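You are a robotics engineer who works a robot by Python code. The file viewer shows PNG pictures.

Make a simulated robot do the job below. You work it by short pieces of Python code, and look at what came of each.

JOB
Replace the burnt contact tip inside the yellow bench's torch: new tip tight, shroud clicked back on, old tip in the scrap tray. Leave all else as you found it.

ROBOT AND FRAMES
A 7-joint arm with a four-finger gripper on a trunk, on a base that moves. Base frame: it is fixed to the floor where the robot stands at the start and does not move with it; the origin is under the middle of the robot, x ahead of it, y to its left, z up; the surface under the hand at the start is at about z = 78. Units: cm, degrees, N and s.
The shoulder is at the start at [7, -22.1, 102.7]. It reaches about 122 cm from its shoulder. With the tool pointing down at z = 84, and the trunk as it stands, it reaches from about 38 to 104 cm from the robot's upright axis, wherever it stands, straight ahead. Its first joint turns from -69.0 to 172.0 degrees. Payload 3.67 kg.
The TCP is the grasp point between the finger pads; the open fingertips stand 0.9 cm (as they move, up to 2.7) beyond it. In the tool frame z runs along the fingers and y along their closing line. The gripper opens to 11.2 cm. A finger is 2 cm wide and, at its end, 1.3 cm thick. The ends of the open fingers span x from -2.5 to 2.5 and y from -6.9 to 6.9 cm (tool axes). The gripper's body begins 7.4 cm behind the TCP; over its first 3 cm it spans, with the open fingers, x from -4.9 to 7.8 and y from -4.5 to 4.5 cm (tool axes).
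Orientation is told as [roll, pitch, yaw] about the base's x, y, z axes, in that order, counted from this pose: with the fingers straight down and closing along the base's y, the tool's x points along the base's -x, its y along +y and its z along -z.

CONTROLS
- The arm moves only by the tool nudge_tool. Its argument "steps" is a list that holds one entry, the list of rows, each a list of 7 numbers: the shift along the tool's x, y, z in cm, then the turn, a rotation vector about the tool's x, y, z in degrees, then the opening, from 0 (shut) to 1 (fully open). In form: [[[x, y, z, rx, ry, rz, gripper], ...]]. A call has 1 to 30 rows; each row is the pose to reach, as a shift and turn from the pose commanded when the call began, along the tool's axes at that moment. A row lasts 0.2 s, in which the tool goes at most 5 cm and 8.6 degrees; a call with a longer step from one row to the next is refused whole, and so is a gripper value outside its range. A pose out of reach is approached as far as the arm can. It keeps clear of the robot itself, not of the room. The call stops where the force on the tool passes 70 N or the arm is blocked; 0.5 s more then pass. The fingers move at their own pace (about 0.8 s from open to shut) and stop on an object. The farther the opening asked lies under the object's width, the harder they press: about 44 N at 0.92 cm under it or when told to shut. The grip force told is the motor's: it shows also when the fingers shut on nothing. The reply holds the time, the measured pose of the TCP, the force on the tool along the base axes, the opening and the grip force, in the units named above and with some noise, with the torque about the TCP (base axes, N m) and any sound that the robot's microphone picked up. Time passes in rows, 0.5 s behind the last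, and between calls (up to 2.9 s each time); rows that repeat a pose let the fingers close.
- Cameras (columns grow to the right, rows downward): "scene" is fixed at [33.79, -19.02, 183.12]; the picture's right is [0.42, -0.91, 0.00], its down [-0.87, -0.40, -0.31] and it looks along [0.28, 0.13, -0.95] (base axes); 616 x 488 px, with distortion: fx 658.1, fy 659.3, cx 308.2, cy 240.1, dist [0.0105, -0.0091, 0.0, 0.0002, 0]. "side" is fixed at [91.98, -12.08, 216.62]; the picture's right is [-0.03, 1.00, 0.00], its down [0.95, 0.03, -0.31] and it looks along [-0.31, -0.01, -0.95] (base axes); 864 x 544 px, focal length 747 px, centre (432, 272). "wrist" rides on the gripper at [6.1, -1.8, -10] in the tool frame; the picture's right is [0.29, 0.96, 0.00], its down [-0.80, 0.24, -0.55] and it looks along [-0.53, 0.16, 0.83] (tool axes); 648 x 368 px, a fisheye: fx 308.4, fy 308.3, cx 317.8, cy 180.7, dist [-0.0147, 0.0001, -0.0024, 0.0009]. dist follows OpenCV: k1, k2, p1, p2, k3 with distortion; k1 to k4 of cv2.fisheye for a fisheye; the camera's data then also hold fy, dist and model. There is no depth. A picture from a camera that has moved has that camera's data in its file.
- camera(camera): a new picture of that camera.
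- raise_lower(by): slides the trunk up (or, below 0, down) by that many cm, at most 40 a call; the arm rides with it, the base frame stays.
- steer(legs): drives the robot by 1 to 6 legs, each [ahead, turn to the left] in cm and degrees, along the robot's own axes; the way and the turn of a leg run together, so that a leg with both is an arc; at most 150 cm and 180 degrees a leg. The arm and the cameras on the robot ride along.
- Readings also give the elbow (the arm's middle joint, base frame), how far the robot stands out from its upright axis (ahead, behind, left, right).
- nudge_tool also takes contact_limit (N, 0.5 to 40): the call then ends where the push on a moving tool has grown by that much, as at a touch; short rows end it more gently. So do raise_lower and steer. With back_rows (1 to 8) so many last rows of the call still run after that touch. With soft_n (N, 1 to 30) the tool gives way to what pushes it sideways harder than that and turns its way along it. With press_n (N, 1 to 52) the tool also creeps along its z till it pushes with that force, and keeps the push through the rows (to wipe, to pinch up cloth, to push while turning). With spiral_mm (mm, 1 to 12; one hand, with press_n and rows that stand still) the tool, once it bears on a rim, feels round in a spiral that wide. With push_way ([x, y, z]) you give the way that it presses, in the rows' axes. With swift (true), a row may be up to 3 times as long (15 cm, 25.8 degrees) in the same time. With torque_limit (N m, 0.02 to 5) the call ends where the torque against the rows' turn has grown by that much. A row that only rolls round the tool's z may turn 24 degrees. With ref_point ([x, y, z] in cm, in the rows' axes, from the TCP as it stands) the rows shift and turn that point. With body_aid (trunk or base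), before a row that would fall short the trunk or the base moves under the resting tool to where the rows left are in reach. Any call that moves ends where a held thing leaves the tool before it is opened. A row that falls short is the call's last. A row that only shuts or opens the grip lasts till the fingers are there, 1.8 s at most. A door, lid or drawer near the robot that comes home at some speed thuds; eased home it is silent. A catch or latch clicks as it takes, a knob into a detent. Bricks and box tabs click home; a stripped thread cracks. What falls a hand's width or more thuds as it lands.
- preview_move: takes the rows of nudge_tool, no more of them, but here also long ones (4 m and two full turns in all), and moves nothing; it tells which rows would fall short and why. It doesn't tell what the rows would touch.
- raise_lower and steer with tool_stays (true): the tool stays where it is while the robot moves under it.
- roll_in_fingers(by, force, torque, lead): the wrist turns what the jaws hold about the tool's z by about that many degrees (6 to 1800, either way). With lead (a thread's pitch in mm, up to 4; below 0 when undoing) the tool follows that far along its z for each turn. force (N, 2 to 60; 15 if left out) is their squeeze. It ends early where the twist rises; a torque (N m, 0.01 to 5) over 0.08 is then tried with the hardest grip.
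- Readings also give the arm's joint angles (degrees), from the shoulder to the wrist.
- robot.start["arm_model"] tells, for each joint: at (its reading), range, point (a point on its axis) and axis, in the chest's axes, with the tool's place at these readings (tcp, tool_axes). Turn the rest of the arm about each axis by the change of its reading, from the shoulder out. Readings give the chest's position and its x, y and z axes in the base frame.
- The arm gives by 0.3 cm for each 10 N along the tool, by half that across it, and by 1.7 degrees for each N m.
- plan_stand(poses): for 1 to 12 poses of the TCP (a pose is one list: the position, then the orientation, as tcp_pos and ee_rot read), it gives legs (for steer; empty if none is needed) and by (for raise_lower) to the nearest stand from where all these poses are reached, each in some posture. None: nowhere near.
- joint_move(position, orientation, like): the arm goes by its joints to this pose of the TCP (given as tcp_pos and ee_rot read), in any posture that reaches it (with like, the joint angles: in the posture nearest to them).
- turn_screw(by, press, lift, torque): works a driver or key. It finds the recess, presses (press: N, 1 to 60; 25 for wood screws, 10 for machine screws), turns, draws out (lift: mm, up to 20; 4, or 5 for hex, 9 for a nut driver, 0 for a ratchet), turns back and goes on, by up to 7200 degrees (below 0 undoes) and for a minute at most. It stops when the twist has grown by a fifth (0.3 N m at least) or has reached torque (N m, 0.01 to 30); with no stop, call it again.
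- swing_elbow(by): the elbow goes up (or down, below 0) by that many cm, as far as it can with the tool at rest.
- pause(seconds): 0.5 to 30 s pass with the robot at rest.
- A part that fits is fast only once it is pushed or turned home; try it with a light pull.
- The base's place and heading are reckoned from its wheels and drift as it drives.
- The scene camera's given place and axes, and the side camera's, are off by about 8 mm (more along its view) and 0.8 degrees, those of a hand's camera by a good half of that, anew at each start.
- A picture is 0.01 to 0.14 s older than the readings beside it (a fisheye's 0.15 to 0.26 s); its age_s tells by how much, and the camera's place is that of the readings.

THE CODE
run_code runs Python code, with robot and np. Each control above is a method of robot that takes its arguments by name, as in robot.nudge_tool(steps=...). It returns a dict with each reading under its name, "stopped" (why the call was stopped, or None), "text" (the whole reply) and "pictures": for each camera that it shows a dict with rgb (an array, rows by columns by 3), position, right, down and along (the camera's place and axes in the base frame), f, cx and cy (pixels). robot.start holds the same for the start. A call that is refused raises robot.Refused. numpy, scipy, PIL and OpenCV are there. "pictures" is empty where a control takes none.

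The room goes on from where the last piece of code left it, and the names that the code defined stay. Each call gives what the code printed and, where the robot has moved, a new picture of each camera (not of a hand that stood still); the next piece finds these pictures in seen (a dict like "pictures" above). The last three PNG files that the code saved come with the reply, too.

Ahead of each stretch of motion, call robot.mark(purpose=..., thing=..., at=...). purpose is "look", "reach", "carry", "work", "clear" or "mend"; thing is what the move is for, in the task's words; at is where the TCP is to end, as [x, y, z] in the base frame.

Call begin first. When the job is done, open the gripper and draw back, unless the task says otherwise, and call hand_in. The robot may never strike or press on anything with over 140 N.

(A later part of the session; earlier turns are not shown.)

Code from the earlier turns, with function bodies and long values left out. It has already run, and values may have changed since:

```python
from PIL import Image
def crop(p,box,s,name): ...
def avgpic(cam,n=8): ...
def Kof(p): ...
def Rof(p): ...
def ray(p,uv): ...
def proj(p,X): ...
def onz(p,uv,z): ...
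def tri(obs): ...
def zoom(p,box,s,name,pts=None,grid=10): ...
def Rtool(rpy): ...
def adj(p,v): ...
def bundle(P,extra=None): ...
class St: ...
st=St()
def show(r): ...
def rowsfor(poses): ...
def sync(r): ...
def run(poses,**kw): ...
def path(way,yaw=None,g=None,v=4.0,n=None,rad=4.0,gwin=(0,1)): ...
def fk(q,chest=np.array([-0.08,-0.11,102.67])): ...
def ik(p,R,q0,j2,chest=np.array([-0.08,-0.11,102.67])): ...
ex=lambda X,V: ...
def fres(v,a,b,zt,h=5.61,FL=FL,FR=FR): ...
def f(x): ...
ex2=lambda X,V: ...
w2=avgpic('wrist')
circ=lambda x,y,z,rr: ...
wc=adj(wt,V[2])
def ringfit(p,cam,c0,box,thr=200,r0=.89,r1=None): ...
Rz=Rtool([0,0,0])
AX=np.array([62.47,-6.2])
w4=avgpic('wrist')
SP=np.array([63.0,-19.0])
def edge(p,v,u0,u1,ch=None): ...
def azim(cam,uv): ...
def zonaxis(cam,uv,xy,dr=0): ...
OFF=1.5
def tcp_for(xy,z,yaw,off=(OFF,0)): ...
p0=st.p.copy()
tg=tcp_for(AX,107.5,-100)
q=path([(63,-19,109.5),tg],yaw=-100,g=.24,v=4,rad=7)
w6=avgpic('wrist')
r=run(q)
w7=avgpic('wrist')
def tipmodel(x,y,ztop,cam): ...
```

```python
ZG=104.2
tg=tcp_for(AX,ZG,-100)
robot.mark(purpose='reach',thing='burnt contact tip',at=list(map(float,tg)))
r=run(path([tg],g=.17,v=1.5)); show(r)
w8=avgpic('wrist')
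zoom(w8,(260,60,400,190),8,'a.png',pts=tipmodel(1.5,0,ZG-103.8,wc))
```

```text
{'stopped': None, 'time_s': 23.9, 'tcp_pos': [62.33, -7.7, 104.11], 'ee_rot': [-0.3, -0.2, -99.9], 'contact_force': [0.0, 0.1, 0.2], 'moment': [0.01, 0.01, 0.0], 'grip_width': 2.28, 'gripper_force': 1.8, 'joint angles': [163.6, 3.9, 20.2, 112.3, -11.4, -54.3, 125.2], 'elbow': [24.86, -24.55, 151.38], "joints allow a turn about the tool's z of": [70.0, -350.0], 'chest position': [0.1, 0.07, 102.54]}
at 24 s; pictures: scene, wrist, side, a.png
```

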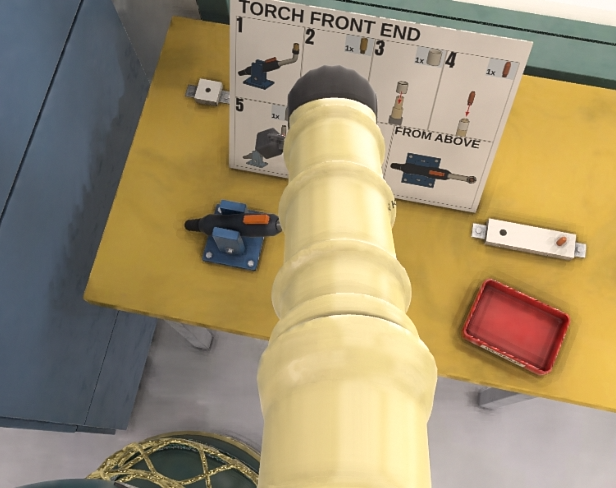

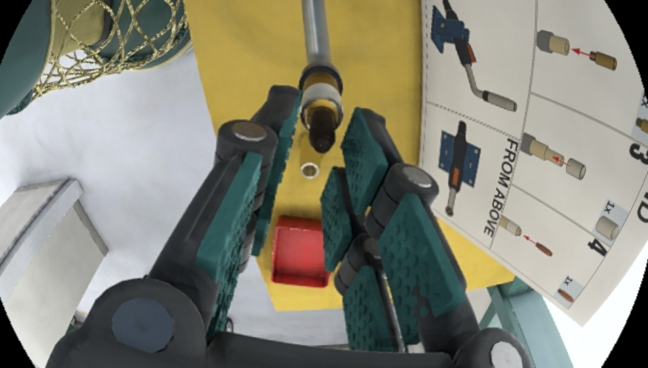

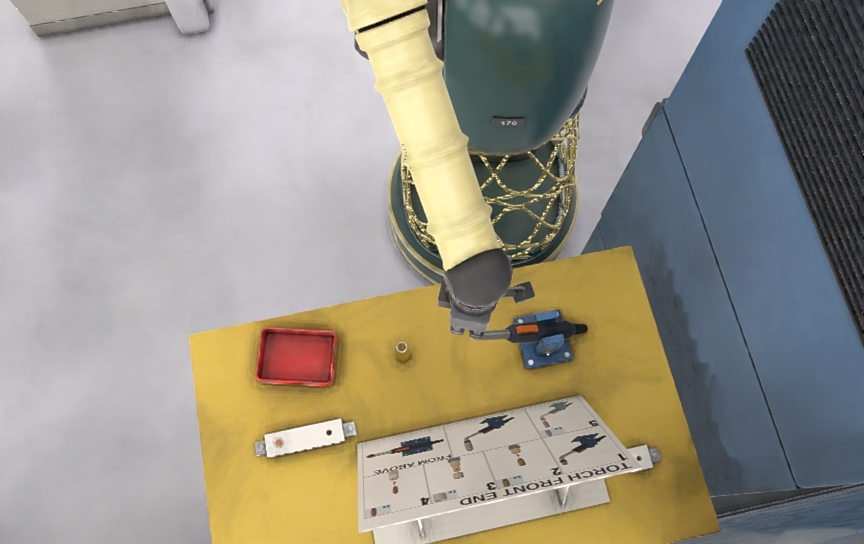

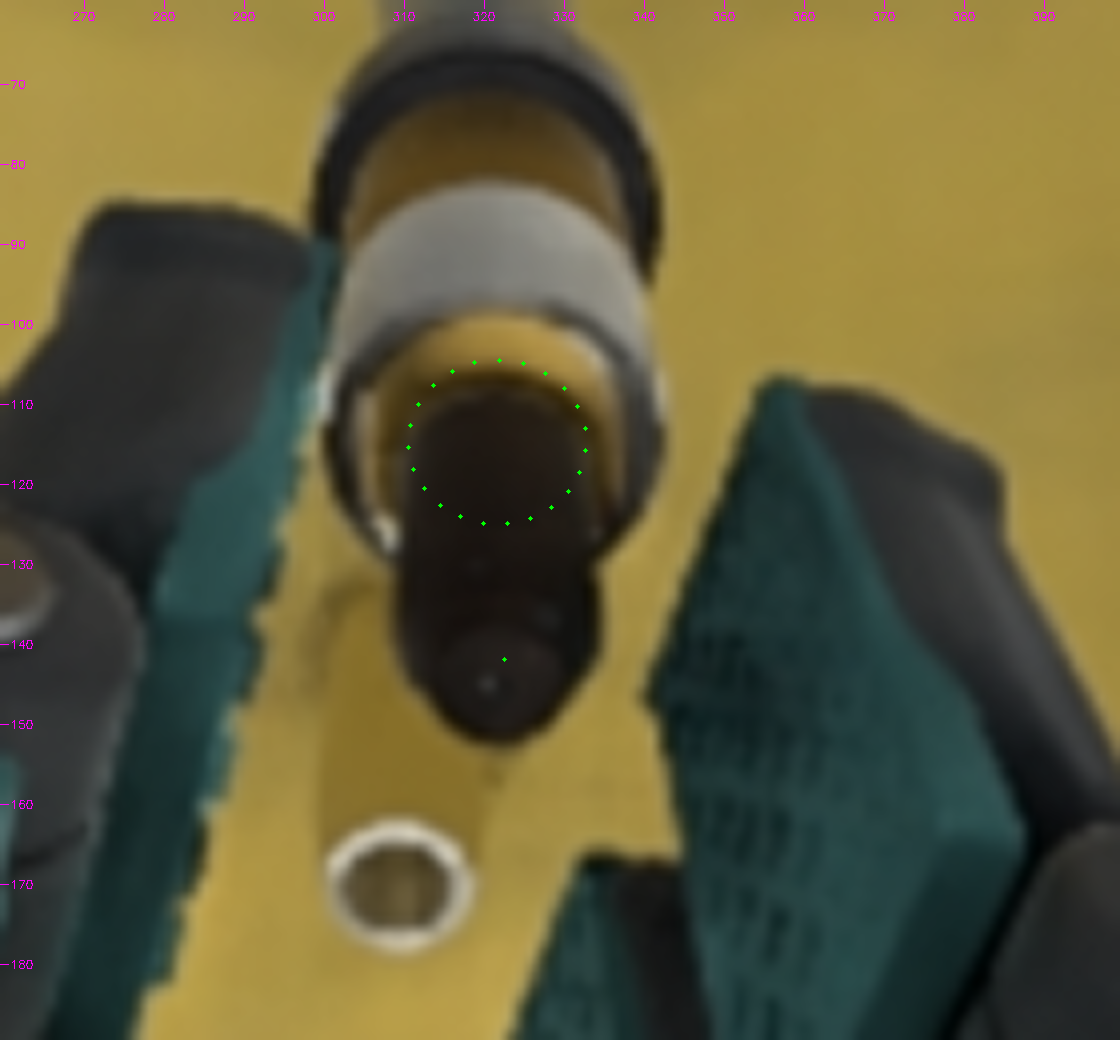

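```python
r=run([(st.p,st.R,.1),(st.p,st.R,0),(st.p,st.R,0),(st.p,st.R,0),(st.p,st.R,0)]); print(r['text'])
w9=avgpic('wrist')
zoom(w9,(260,60,400,190),8,'a.png',pts=tipmodel(1.5,0,ZG-103.8,wc))
def spin(a_list,z_list,g_list,xy=None,off=None):
    xy=AX if xy is None else xy; off=(OFF,0) if off is None else off
    return [(tcp_for(xy,z,a,off),Rtool([0,0,a]),g) for a,z,g in zip(a_list,z_list,g_list)]
A=np.linspace(-100,200,16)[1:]; B=np.linspace(200,-100,16)[1:]
print(robot.preview_move(steps=[rowsfor(spin(np.r_[A,B],[ZG]*30,[0]*30))])['text'])
```

```text
time_s: 25.9
tcp_pos: [62.22, -7.73, 103.97]
ee_rot: [0.1, 0.0, -99.9]
contact_force: [-1.0, 0.4, -0.9]
mean force: [-0.5, 0.16, 0.02]
moment: [-0.04, 0.07, 0.01]
grip_width: 1.0
gripper_force: 43.8
joint angles: [163.8, 3.9, 20.2, 112.5, -11.4, -53.9, 125.1]
elbow: [24.39, -24.5, 151.55]
joints allow a turn about the tool's z of: [70.0, -350.0]
trunk travel left (down, up): [-47.4, 36.6]
robot x, y, heading: [0.12, 0.07, -0.1]
stands out: [68.8, 28.0, 30.0, 32.0]
chest position: [0.1, 0.07, 102.54]
chest axes: [[1.0, 0.0, -0.0002], [0.0, 1.0, 0.0002], [0.0002, -0.0002, 1.0]]
would fall short: row 10, 11, 12, 13, 14, 15, 16, 17, 18, 19, 20, 21 (row 10: the arm would meet the robot's body; short by 0.2 cm and 94.0 degrees; another posture of the arm reaches the last pose; with body_aid the robot looks for a place from which the rows are in reach)
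at 26 s; pictures: scene, wrist, side, a.png
```

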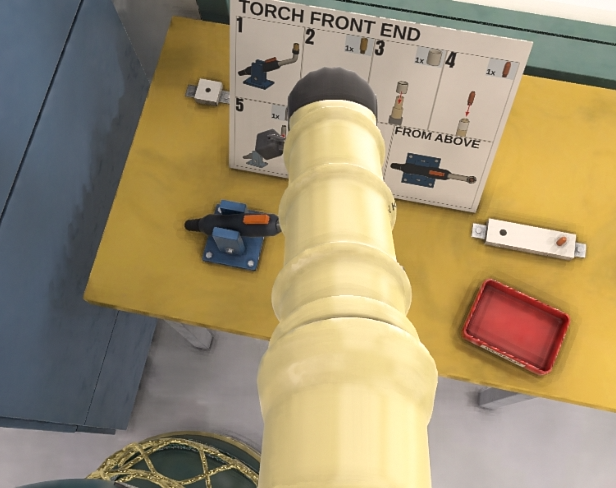

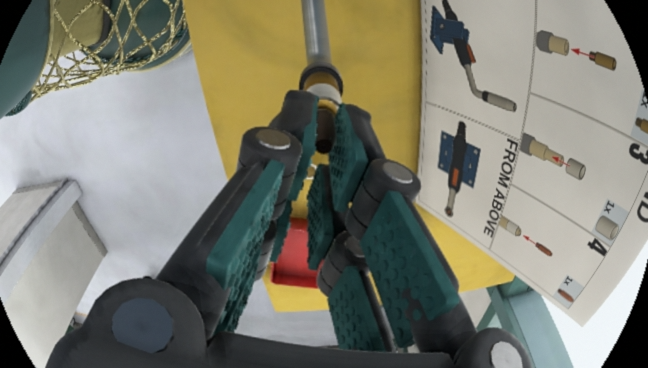

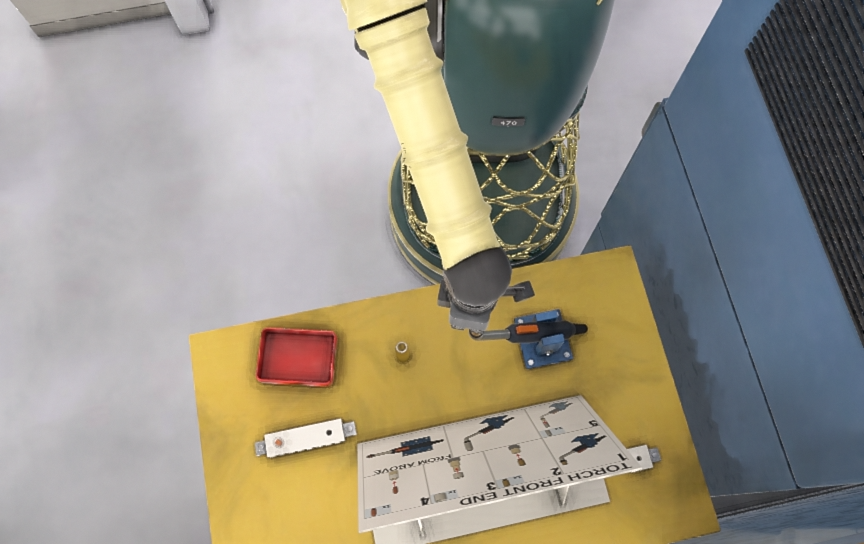

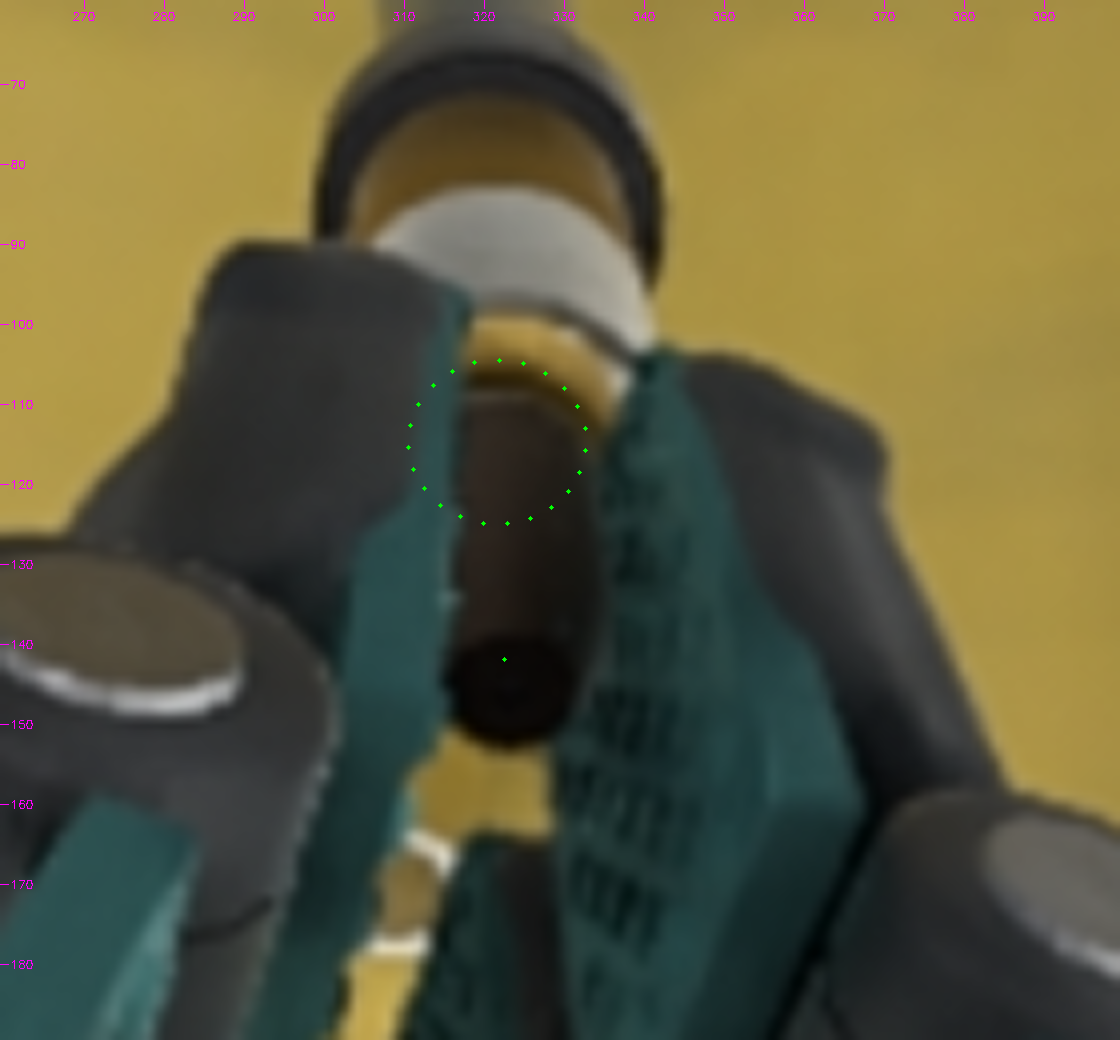

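```python
st.yaw=-100.
def spinrows(a_list,z_list,g_list,xy=None,off=None):
    xy=AX if xy is None else xy; off=(OFF,0) if off is None else off
    return [[*map(float,st.R.T@(tcp_for(xy,z,a,off)-st.p)),0.,0.,float(-(a-st.yaw)),float(g)] for a,z,g in zip(a_list,z_list,g_list)]
def axtorque(r,off=None):
    off=(OFF,0) if off is None else off
    F=np.array(r.get('mean force',r['contact_force'])); d=Rtool(r['ee_rot'])@np.array([off[0],off[1],0])/100
    return round(float(r['moment'][2]-np.cross(d,F)[2]),3)
def brief(r):
    print('t',r['time_s'],'p',r['tcp_pos'],'rot',r['ee_rot'],'F',r.get('mean force',r['contact_force']),'M',r['moment'],'Tz',axtorque(r),'w',r['grip_width'],r['gripper_force'],'q',r['joint angles'],'stop',r['stopped'],'heard',r.get('heard'))
def dospin(a_list,z_list,g_list,xy=None,off=None,**kw):
    r=robot.nudge_tool(steps=[spinrows(a_list,z_list,g_list,xy,off)],**kw); st.last=r; st.g=g_list[-1]
    if not r['stopped']:
        st.yaw=float(a_list[-1]); st.R=Rtool([0,0,st.yaw]); st.p=tcp_for(AX if xy is None else xy,z_list[-1],st.yaw,off)
    brief(r); return r
print(robot.preview_move(steps=[spinrows(np.r_[A,B],[ZG]*30,[0]*30)])['text'])
robot.mark(purpose='work',thing='burnt contact tip',at=list(map(float,tcp_for(AX,ZG,200))))
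r=dospin([-99,-97.5,-96],[ZG]*3,[0]*3)
```

```text
every row is in reach
Traceback (most recent call last):
  File "code26", line 19, in <module>
    r=dospin([-99,-97.5,-96],[ZG]*3,[0]*3)
  File "code26", line 15, in dospin
    st.yaw=float(a_list[-1]); st.R=Rtool([0,0,st.yaw]); st.p=tcp_for(AX if xy is None else xy,z_list[-1],st.yaw,off)
                                                             ~~~~~~~^^^^^^^^^^^^^^^^^^^^^^^^^^^^^^^^^^^^^^^^^^^^^^^^
  File "code22", line 5, in tcp_for
    Rm=Rtool([0,0,yaw]); return np.array([xy[0],xy[1],z])-Rm@np.array([off[0],off[1],0])
                                                                       ~~~^^^
TypeError: 'NoneType' object is not subscriptable
at 27 s; pictures: scene, wrist, side
```

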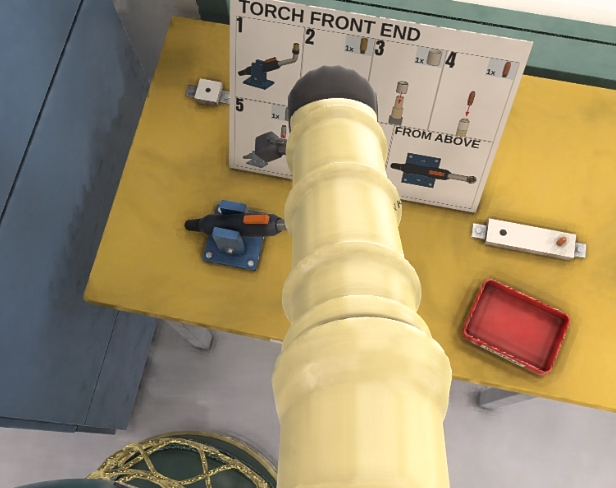

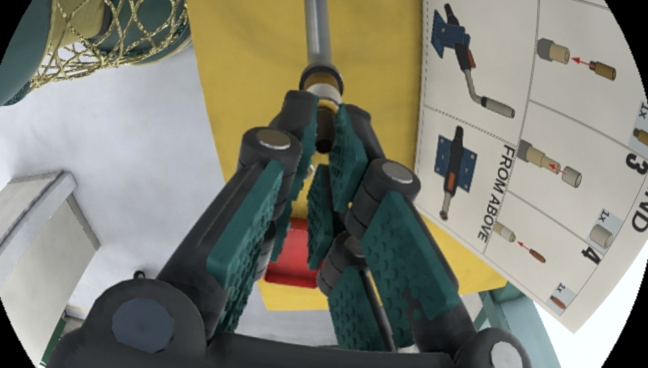

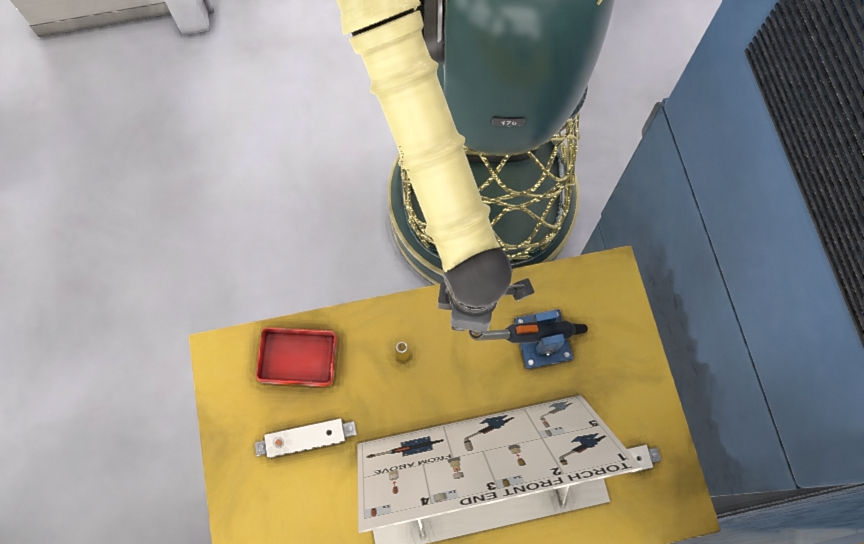

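```python
def tcp_for(xy,z,yaw,off=None):
    off=(OFF,0) if off is None else off
    Rm=Rtool([0,0,yaw]); return np.array([xy[0],xy[1],z])-Rm@np.array([off[0],off[1],0])
st.p=tcp_for(AX,ZG,st.yaw); print(st.yaw,st.p); brief(st.last)
w10=avgpic('wrist')
a=zoom(w9,(295,70,355,165),10,None);b=zoom(w10,(295,70,355,165),10,None)
Image.fromarray(np.hstack([a,b])).save('a.png')
```

```text
-96.0 [ 62.31320731  -7.69178284 104.2       ]
t 26.8 p [62.35, -7.67, 104.03] rot [-0.1, -0.2, -96.1] F [0.8, 0.8, 0.8] M [-0.01, 0.01, -0.12] Tz -0.109 w 1.0 44.0 q [163.2, 5.1, 21.2, 112.3, -13.2, -54.4, 123.1] stop None heard None
at 27 s; pictures: a.png
```

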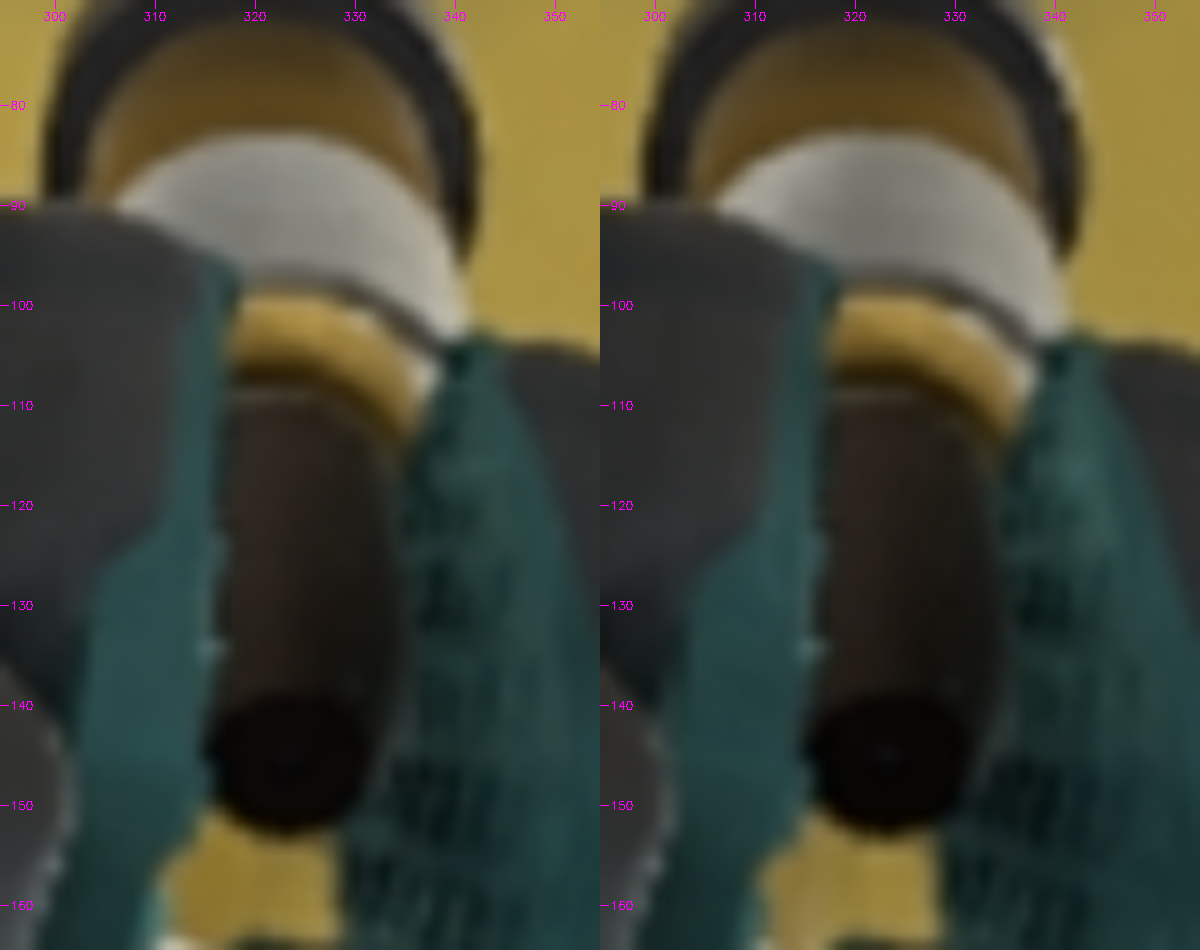

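```python
def ease(a0,a1,vmax,acc=None):
    D=abs(a1-a0); acc=acc or vmax/3
    for n in range(2,60):
        v=np.array([min(vmax,acc*(i+1),acc*(n-i)) for i in range(n)])
        if v.sum()>=D: break
    return a0+np.sign(a1-a0)*np.cumsum(v)*D/v.sum()
def dospin(a_list,z_list,g_list,xy=None,off=None,**kw):
    off=(OFF,0) if off is None else off; xy=AX if xy is None else xy
    ref=st.p+st.R@np.array([off[0],off[1],0])
    rows=[[*[round(float(c),4) for c in st.R.T@(np.array([xy[0],xy[1],z])-ref)],0.,0.,float(-(a-st.yaw)),float(g)] for a,z,g in zip(a_list,z_list,g_list)]
    r=robot.nudge_tool(steps=[rows],ref_point=[off[0],off[1],0],**kw); st.last=r; st.g=g_list[-1]
    if not r['stopped']:
        st.yaw=float(a_list[-1]); st.R=Rtool([0,0,st.yaw]); st.p=tcp_for(xy,z_list[-1],st.yaw,off)
    brief(r); return r
A=ease(-96,20,14,3.5); print(A.round(0))
try:
    r=dospin(A,ZG+(A+100)/360*.125,[0]*len(A))
except robot.Refused as e: print('refused',e)
```

```text
[-93. -86. -77. -64. -51. -38. -25. -12.   1.  10.  17.  20.]
refused row 3 steps farther than a row can; nothing moved
at 27 s; pictures: scene, wrist, side
```

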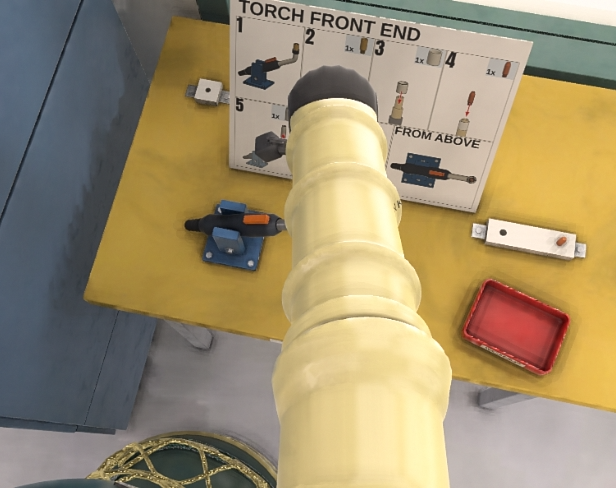

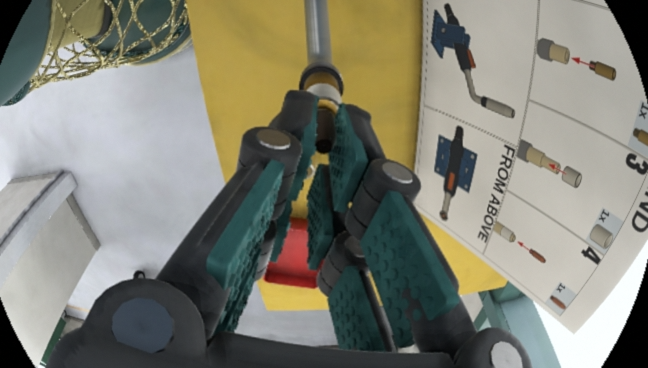

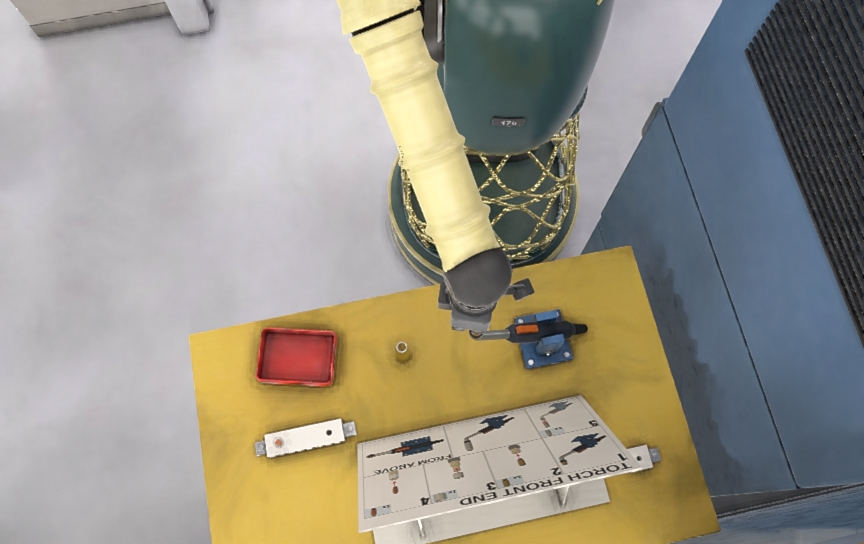

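```python
A=ease(-96,50,8.5,3); print(len(A))
r=dospin(A,ZG+(A+100)/360*.125,[0]*len(A))
w11=avgpic('wrist')
a=zoom(w9,(295,70,355,165),10,None);b=zoom(w11,(295,70,355,165),10,None)
Image.fromarray(np.hstack([a,b])).save('a.png')
```

```text
20
t 31.0 p [63.51, -5.08, 104.03] rot [0.0, -0.2, 50.0] F [-1.9, -0.8, -3.9] M [0.03, -0.04, -0.05] Tz -0.036 w 1.0 43.5 q [142.6, 27.7, 52.6, 110.0, -48.1, -71.6, 9.6] stop None heard None
at 31 s; pictures: scene, wrist, side, a.png
```

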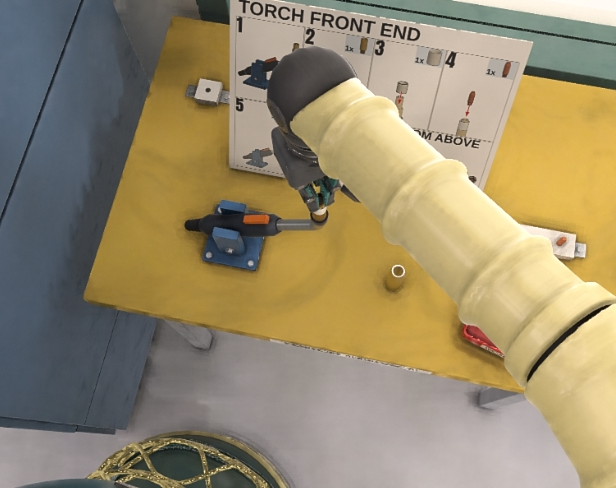

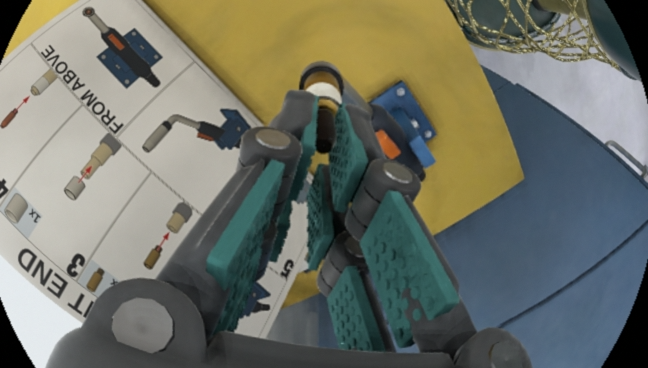

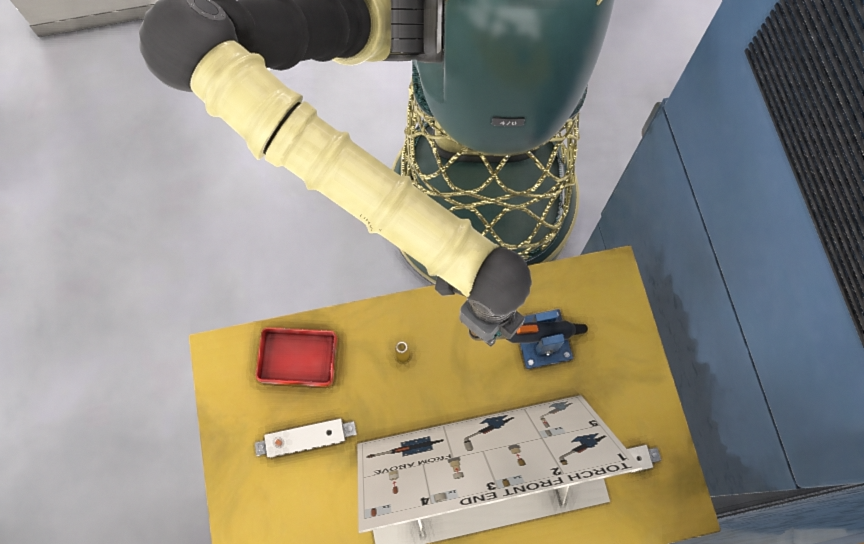

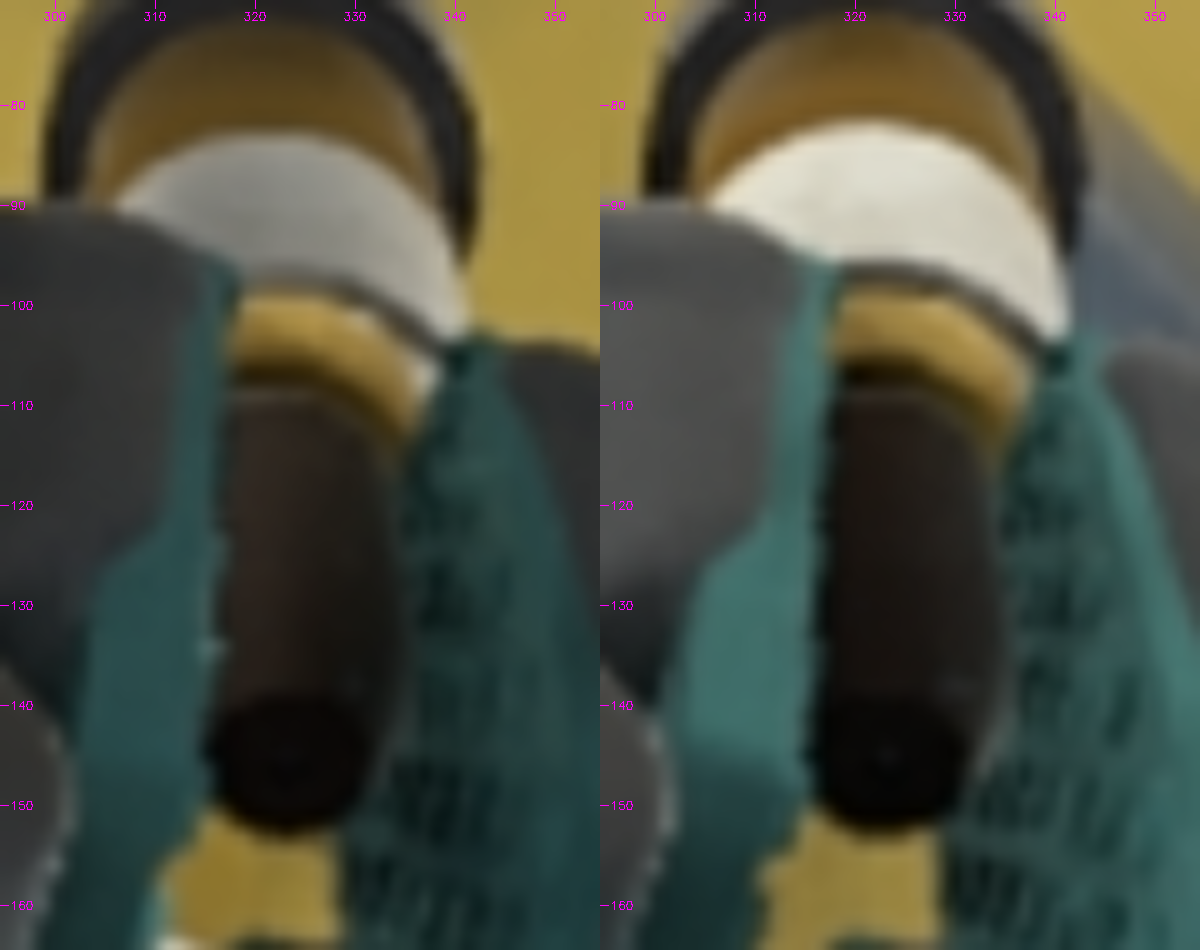

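```python
A=ease(50,200,12,4); print(len(A))
r=dospin(A,ZG+(A+100)/360*.125,[0]*len(A),swift=True)
w12=avgpic('wrist')
a=zoom(w9,(295,70,355,165),10,None);b=zoom(w12,(295,70,355,165),10,None)
Image.fromarray(np.hstack([a,b])).save('a.png')
```

```text
15
t 34.3 p [61.14, -6.69, 104.03] rot [-0.2, -0.1, -159.9] F [-1.1, 1.3, -4.1] M [-0.06, 0.15, -0.03] Tz -0.054 w 1.0 44.2 q [123.9, 38.1, 77.5, 113.6, -62.2, -88.1, -127.9] stop None heard None
at 34 s; pictures: scene, wrist, side, a.png
```

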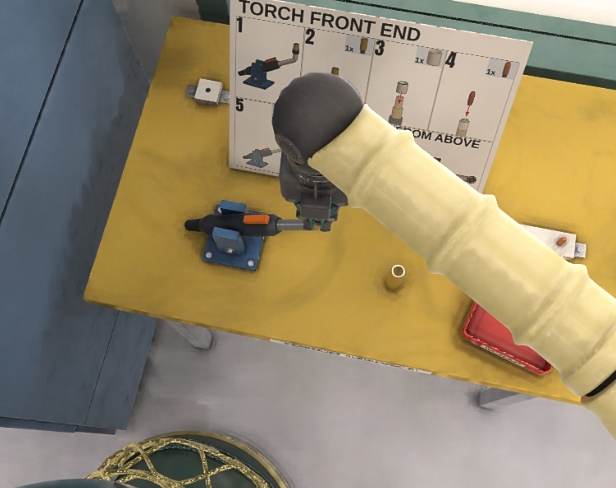

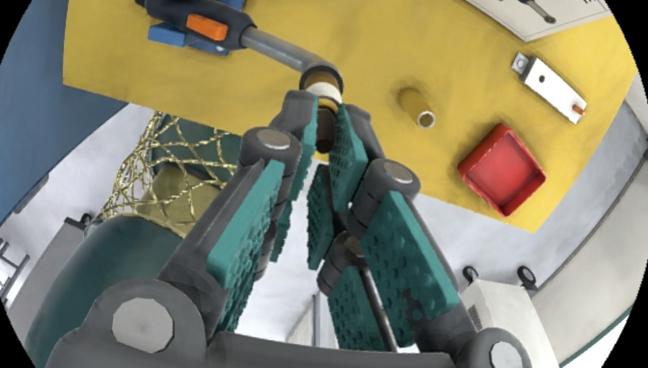

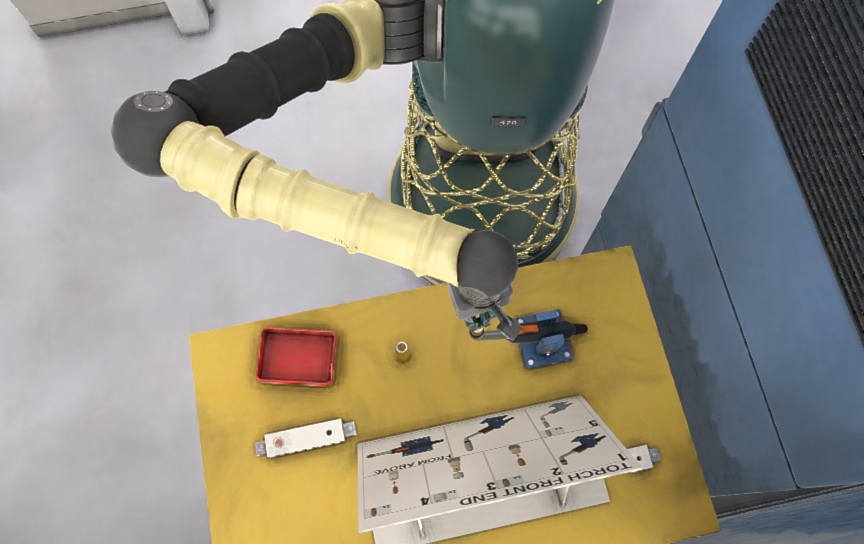

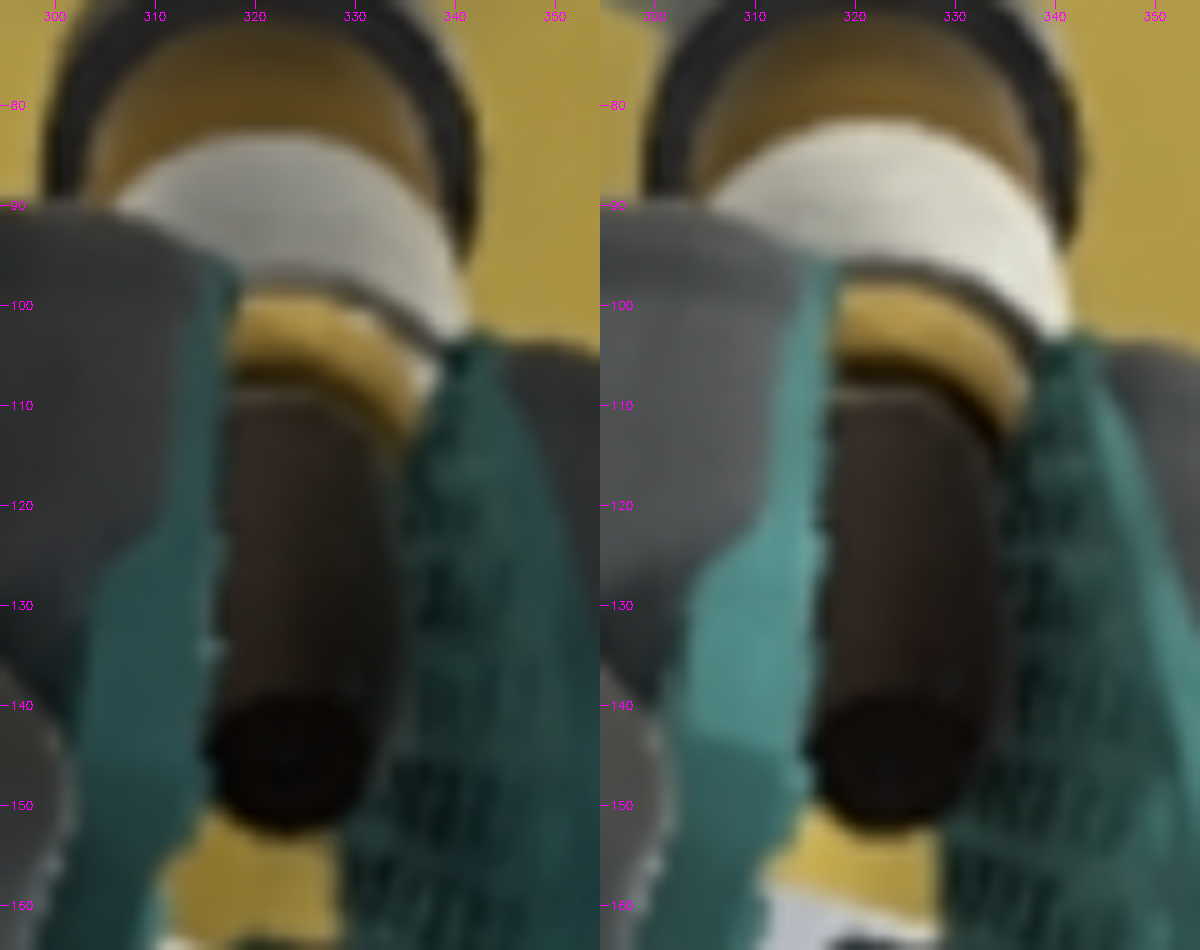

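```python
PITCH=.125; turned=300.
def rewind(a1,z,gopen=.2,gshut=0.):
    a0=st.yaw; A=ease(a0,a1,19,6.5)
    a=np.r_[a0,A,a1,a1]; g=[gopen]*(len(A)+1)+[gshut]*2
    return dospin(a,[z]*len(a),g,swift=True)
def undo_stroke():
    global turned
    z=ZG+turned/360*PITCH
    r=rewind(-100,z)
    if r['stopped']: return r
    A=ease(-100,200,14,4.7)
    r=dospin(A,z+(A+100)/360*PITCH,[0]*len(A),swift=True); turned+=300; return r
r=undo_stroke()
w13=avgpic('wrist')
a=zoom(w9,(295,70,355,165),10,None);b=zoom(w13,(295,70,355,165),10,None)
Image.fromarray(np.hstack([a,b])).save('a.png')
```

```text
t 39.1 p [62.2, -7.74, 104.34] rot [-0.1, 0.2, -100.0] F [-0.5, 0.94, 0.67] M [0.0, -0.01, -0.02] Tz -0.03 w 1.0 43.8 q [163.5, 4.9, 20.9, 112.3, -12.4, -54.4, 126.4] stop None heard None
t 44.5 p [61.07, -6.66, 104.45] rot [-0.2, 0.2, -160.0] F [-0.3, 1.5, 0.7] M [0.07, -0.01, 0.0] Tz -0.023 w 1.0 43.9 q [123.4, 38.3, 78.5, 113.6, -62.5, -88.7, -127.6] stop None heard None
at 44 s; pictures: scene, wrist, side, a.png
```

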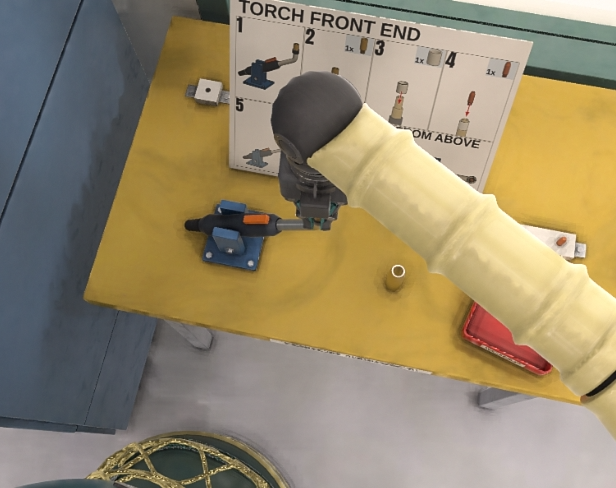

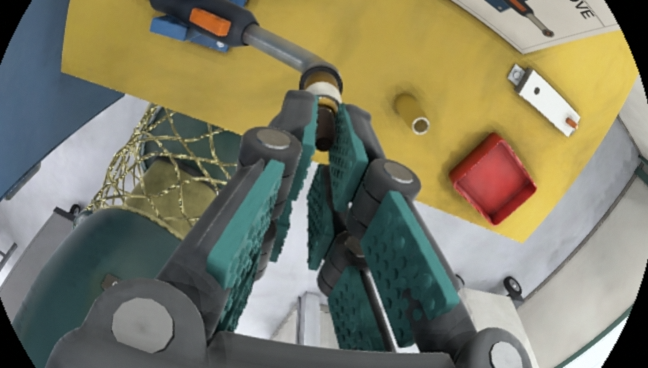

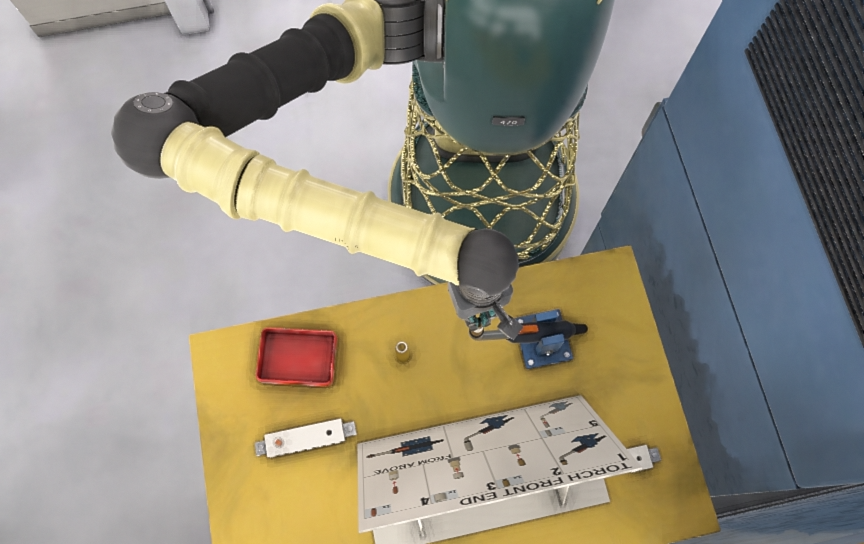

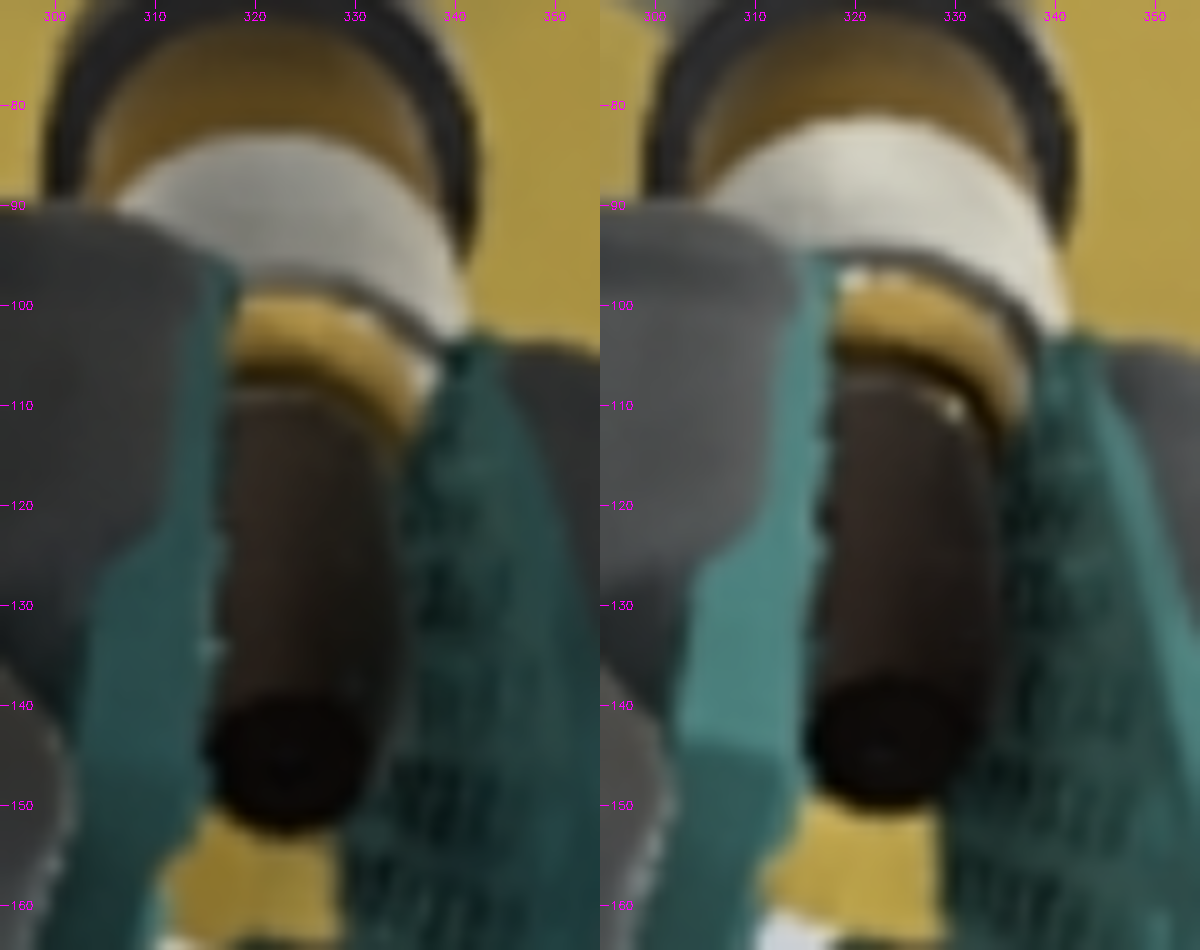

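```python
z=st.p[2]
r=dospin([200]*3,[z+.2]*3,[0]*3)
w14=avgpic('wrist')
a=zoom(w13,(295,70,355,165),10,None);b=zoom(w14,(295,70,355,165),10,None)
Image.fromarray(np.hstack([a,b])).save('a.png')
```

```text
t 45.1 p [61.08, -6.67, 104.46] rot [-0.1, 0.1, -160.1] F [-1.12, 2.05, -4.3] M [0.05, 0.08, 0.01] Tz -0.025 w 1.0 43.5 q [123.4, 38.2, 78.5, 113.4, -62.3, -88.8, -127.7] stop None heard None
at 45 s; pictures: scene, wrist, side, a.png
```

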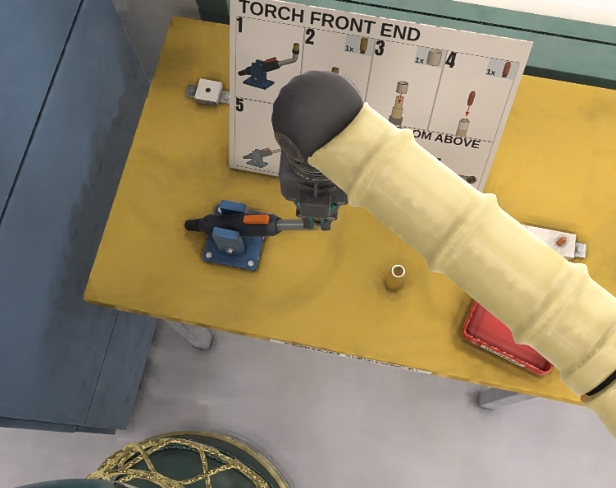

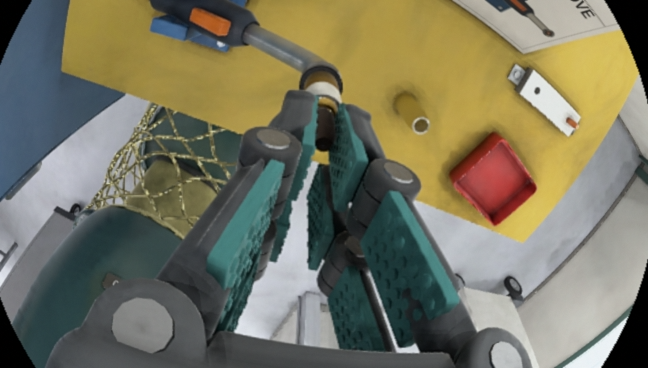

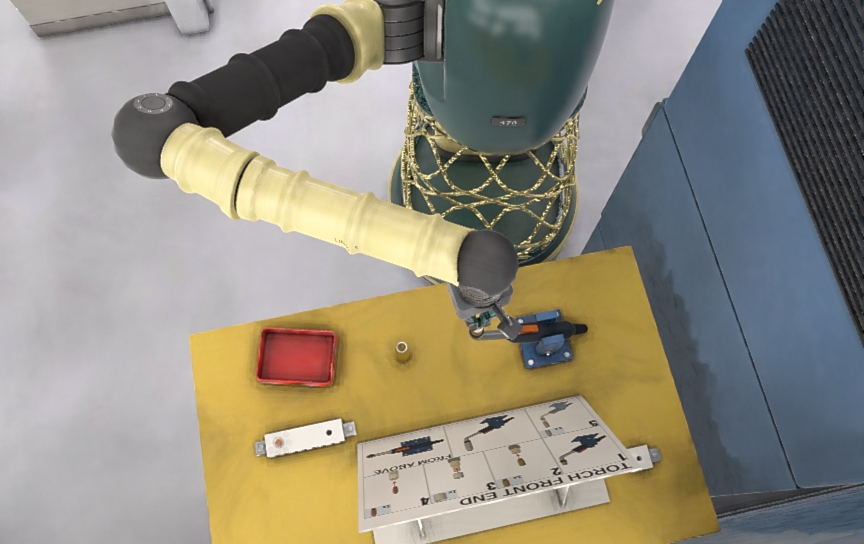

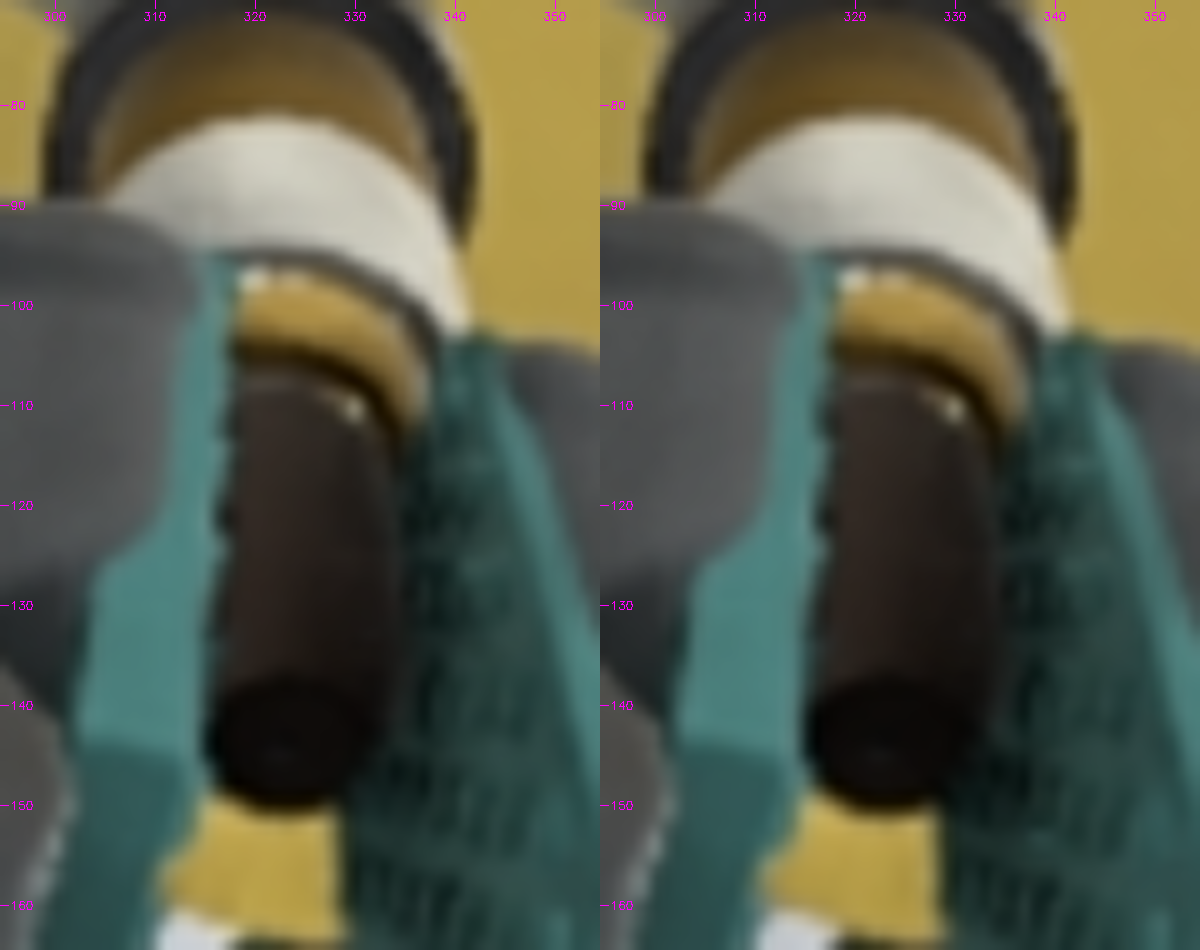

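```python
def undo_stroke():
    global turned
    z=ZG+turned/360*PITCH
    r=rewind(-100,z)
    if r['stopped']: return r
    A=ease(-100,200,14,4.7); u=(A+100)/300
    r=dospin(A,z+(A+100)/360*PITCH+.2*np.clip(u*2,0,1),[0]*len(A),swift=True); turned+=300; return r
for i in range(2):
    r=undo_stroke(); print(turned)
    if r['stopped'] or r['contact_force'][2]>-2.5: break
w15=avgpic('wrist')
a=zoom(w13,(295,70,355,165),10,None);b=zoom(w15,(295,70,355,165),10,None)
Image.fromarray(np.hstack([a,b])).save('a.png')
```

```text
t 49.6 p [62.3, -7.73, 104.38] rot [-0.2, 0.1, -99.8] F [-2.47, 0.16, 0.0] M [-0.02, 0.06, 0.0] Tz -0.037 w 1.0 43.8 q [163.1, 6.0, 21.8, 112.3, -14.0, -54.9, 127.5] stop None heard None
t 54.9 p [60.99, -6.76, 104.52] rot [-0.2, -0.3, -159.8] F [-2.9, 0.5, -2.6] M [-0.01, 0.11, 0.0] Tz -0.022 w 1.0 43.6 q [123.6, 38.1, 78.4, 113.2, -61.9, -89.0, -128.1] stop None heard None
900.0
t 59.3 p [62.21, -7.72, 104.45] rot [-0.1, 0.2, -99.9] F [0.44, 0.67, 0.53] M [0.04, 0.02, 0.03] Tz 0.035 w 1.0 43.7 q [162.8, 6.8, 22.6, 112.2, -15.1, -55.2, 128.8] stop None heard None
t 64.5 p [61.06, -6.68, 104.6] rot [0.1, -0.4, -159.6] F [-0.8, 0.9, -5.2] M [0.08, 0.08, -0.05] Tz -0.067 w 1.0 43.8 q [122.8, 38.1, 79.3, 113.1, -62.4, -89.8, -127.9] stop None heard None
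1200.0
at 65 s; pictures: scene, wrist, side, a.png
```

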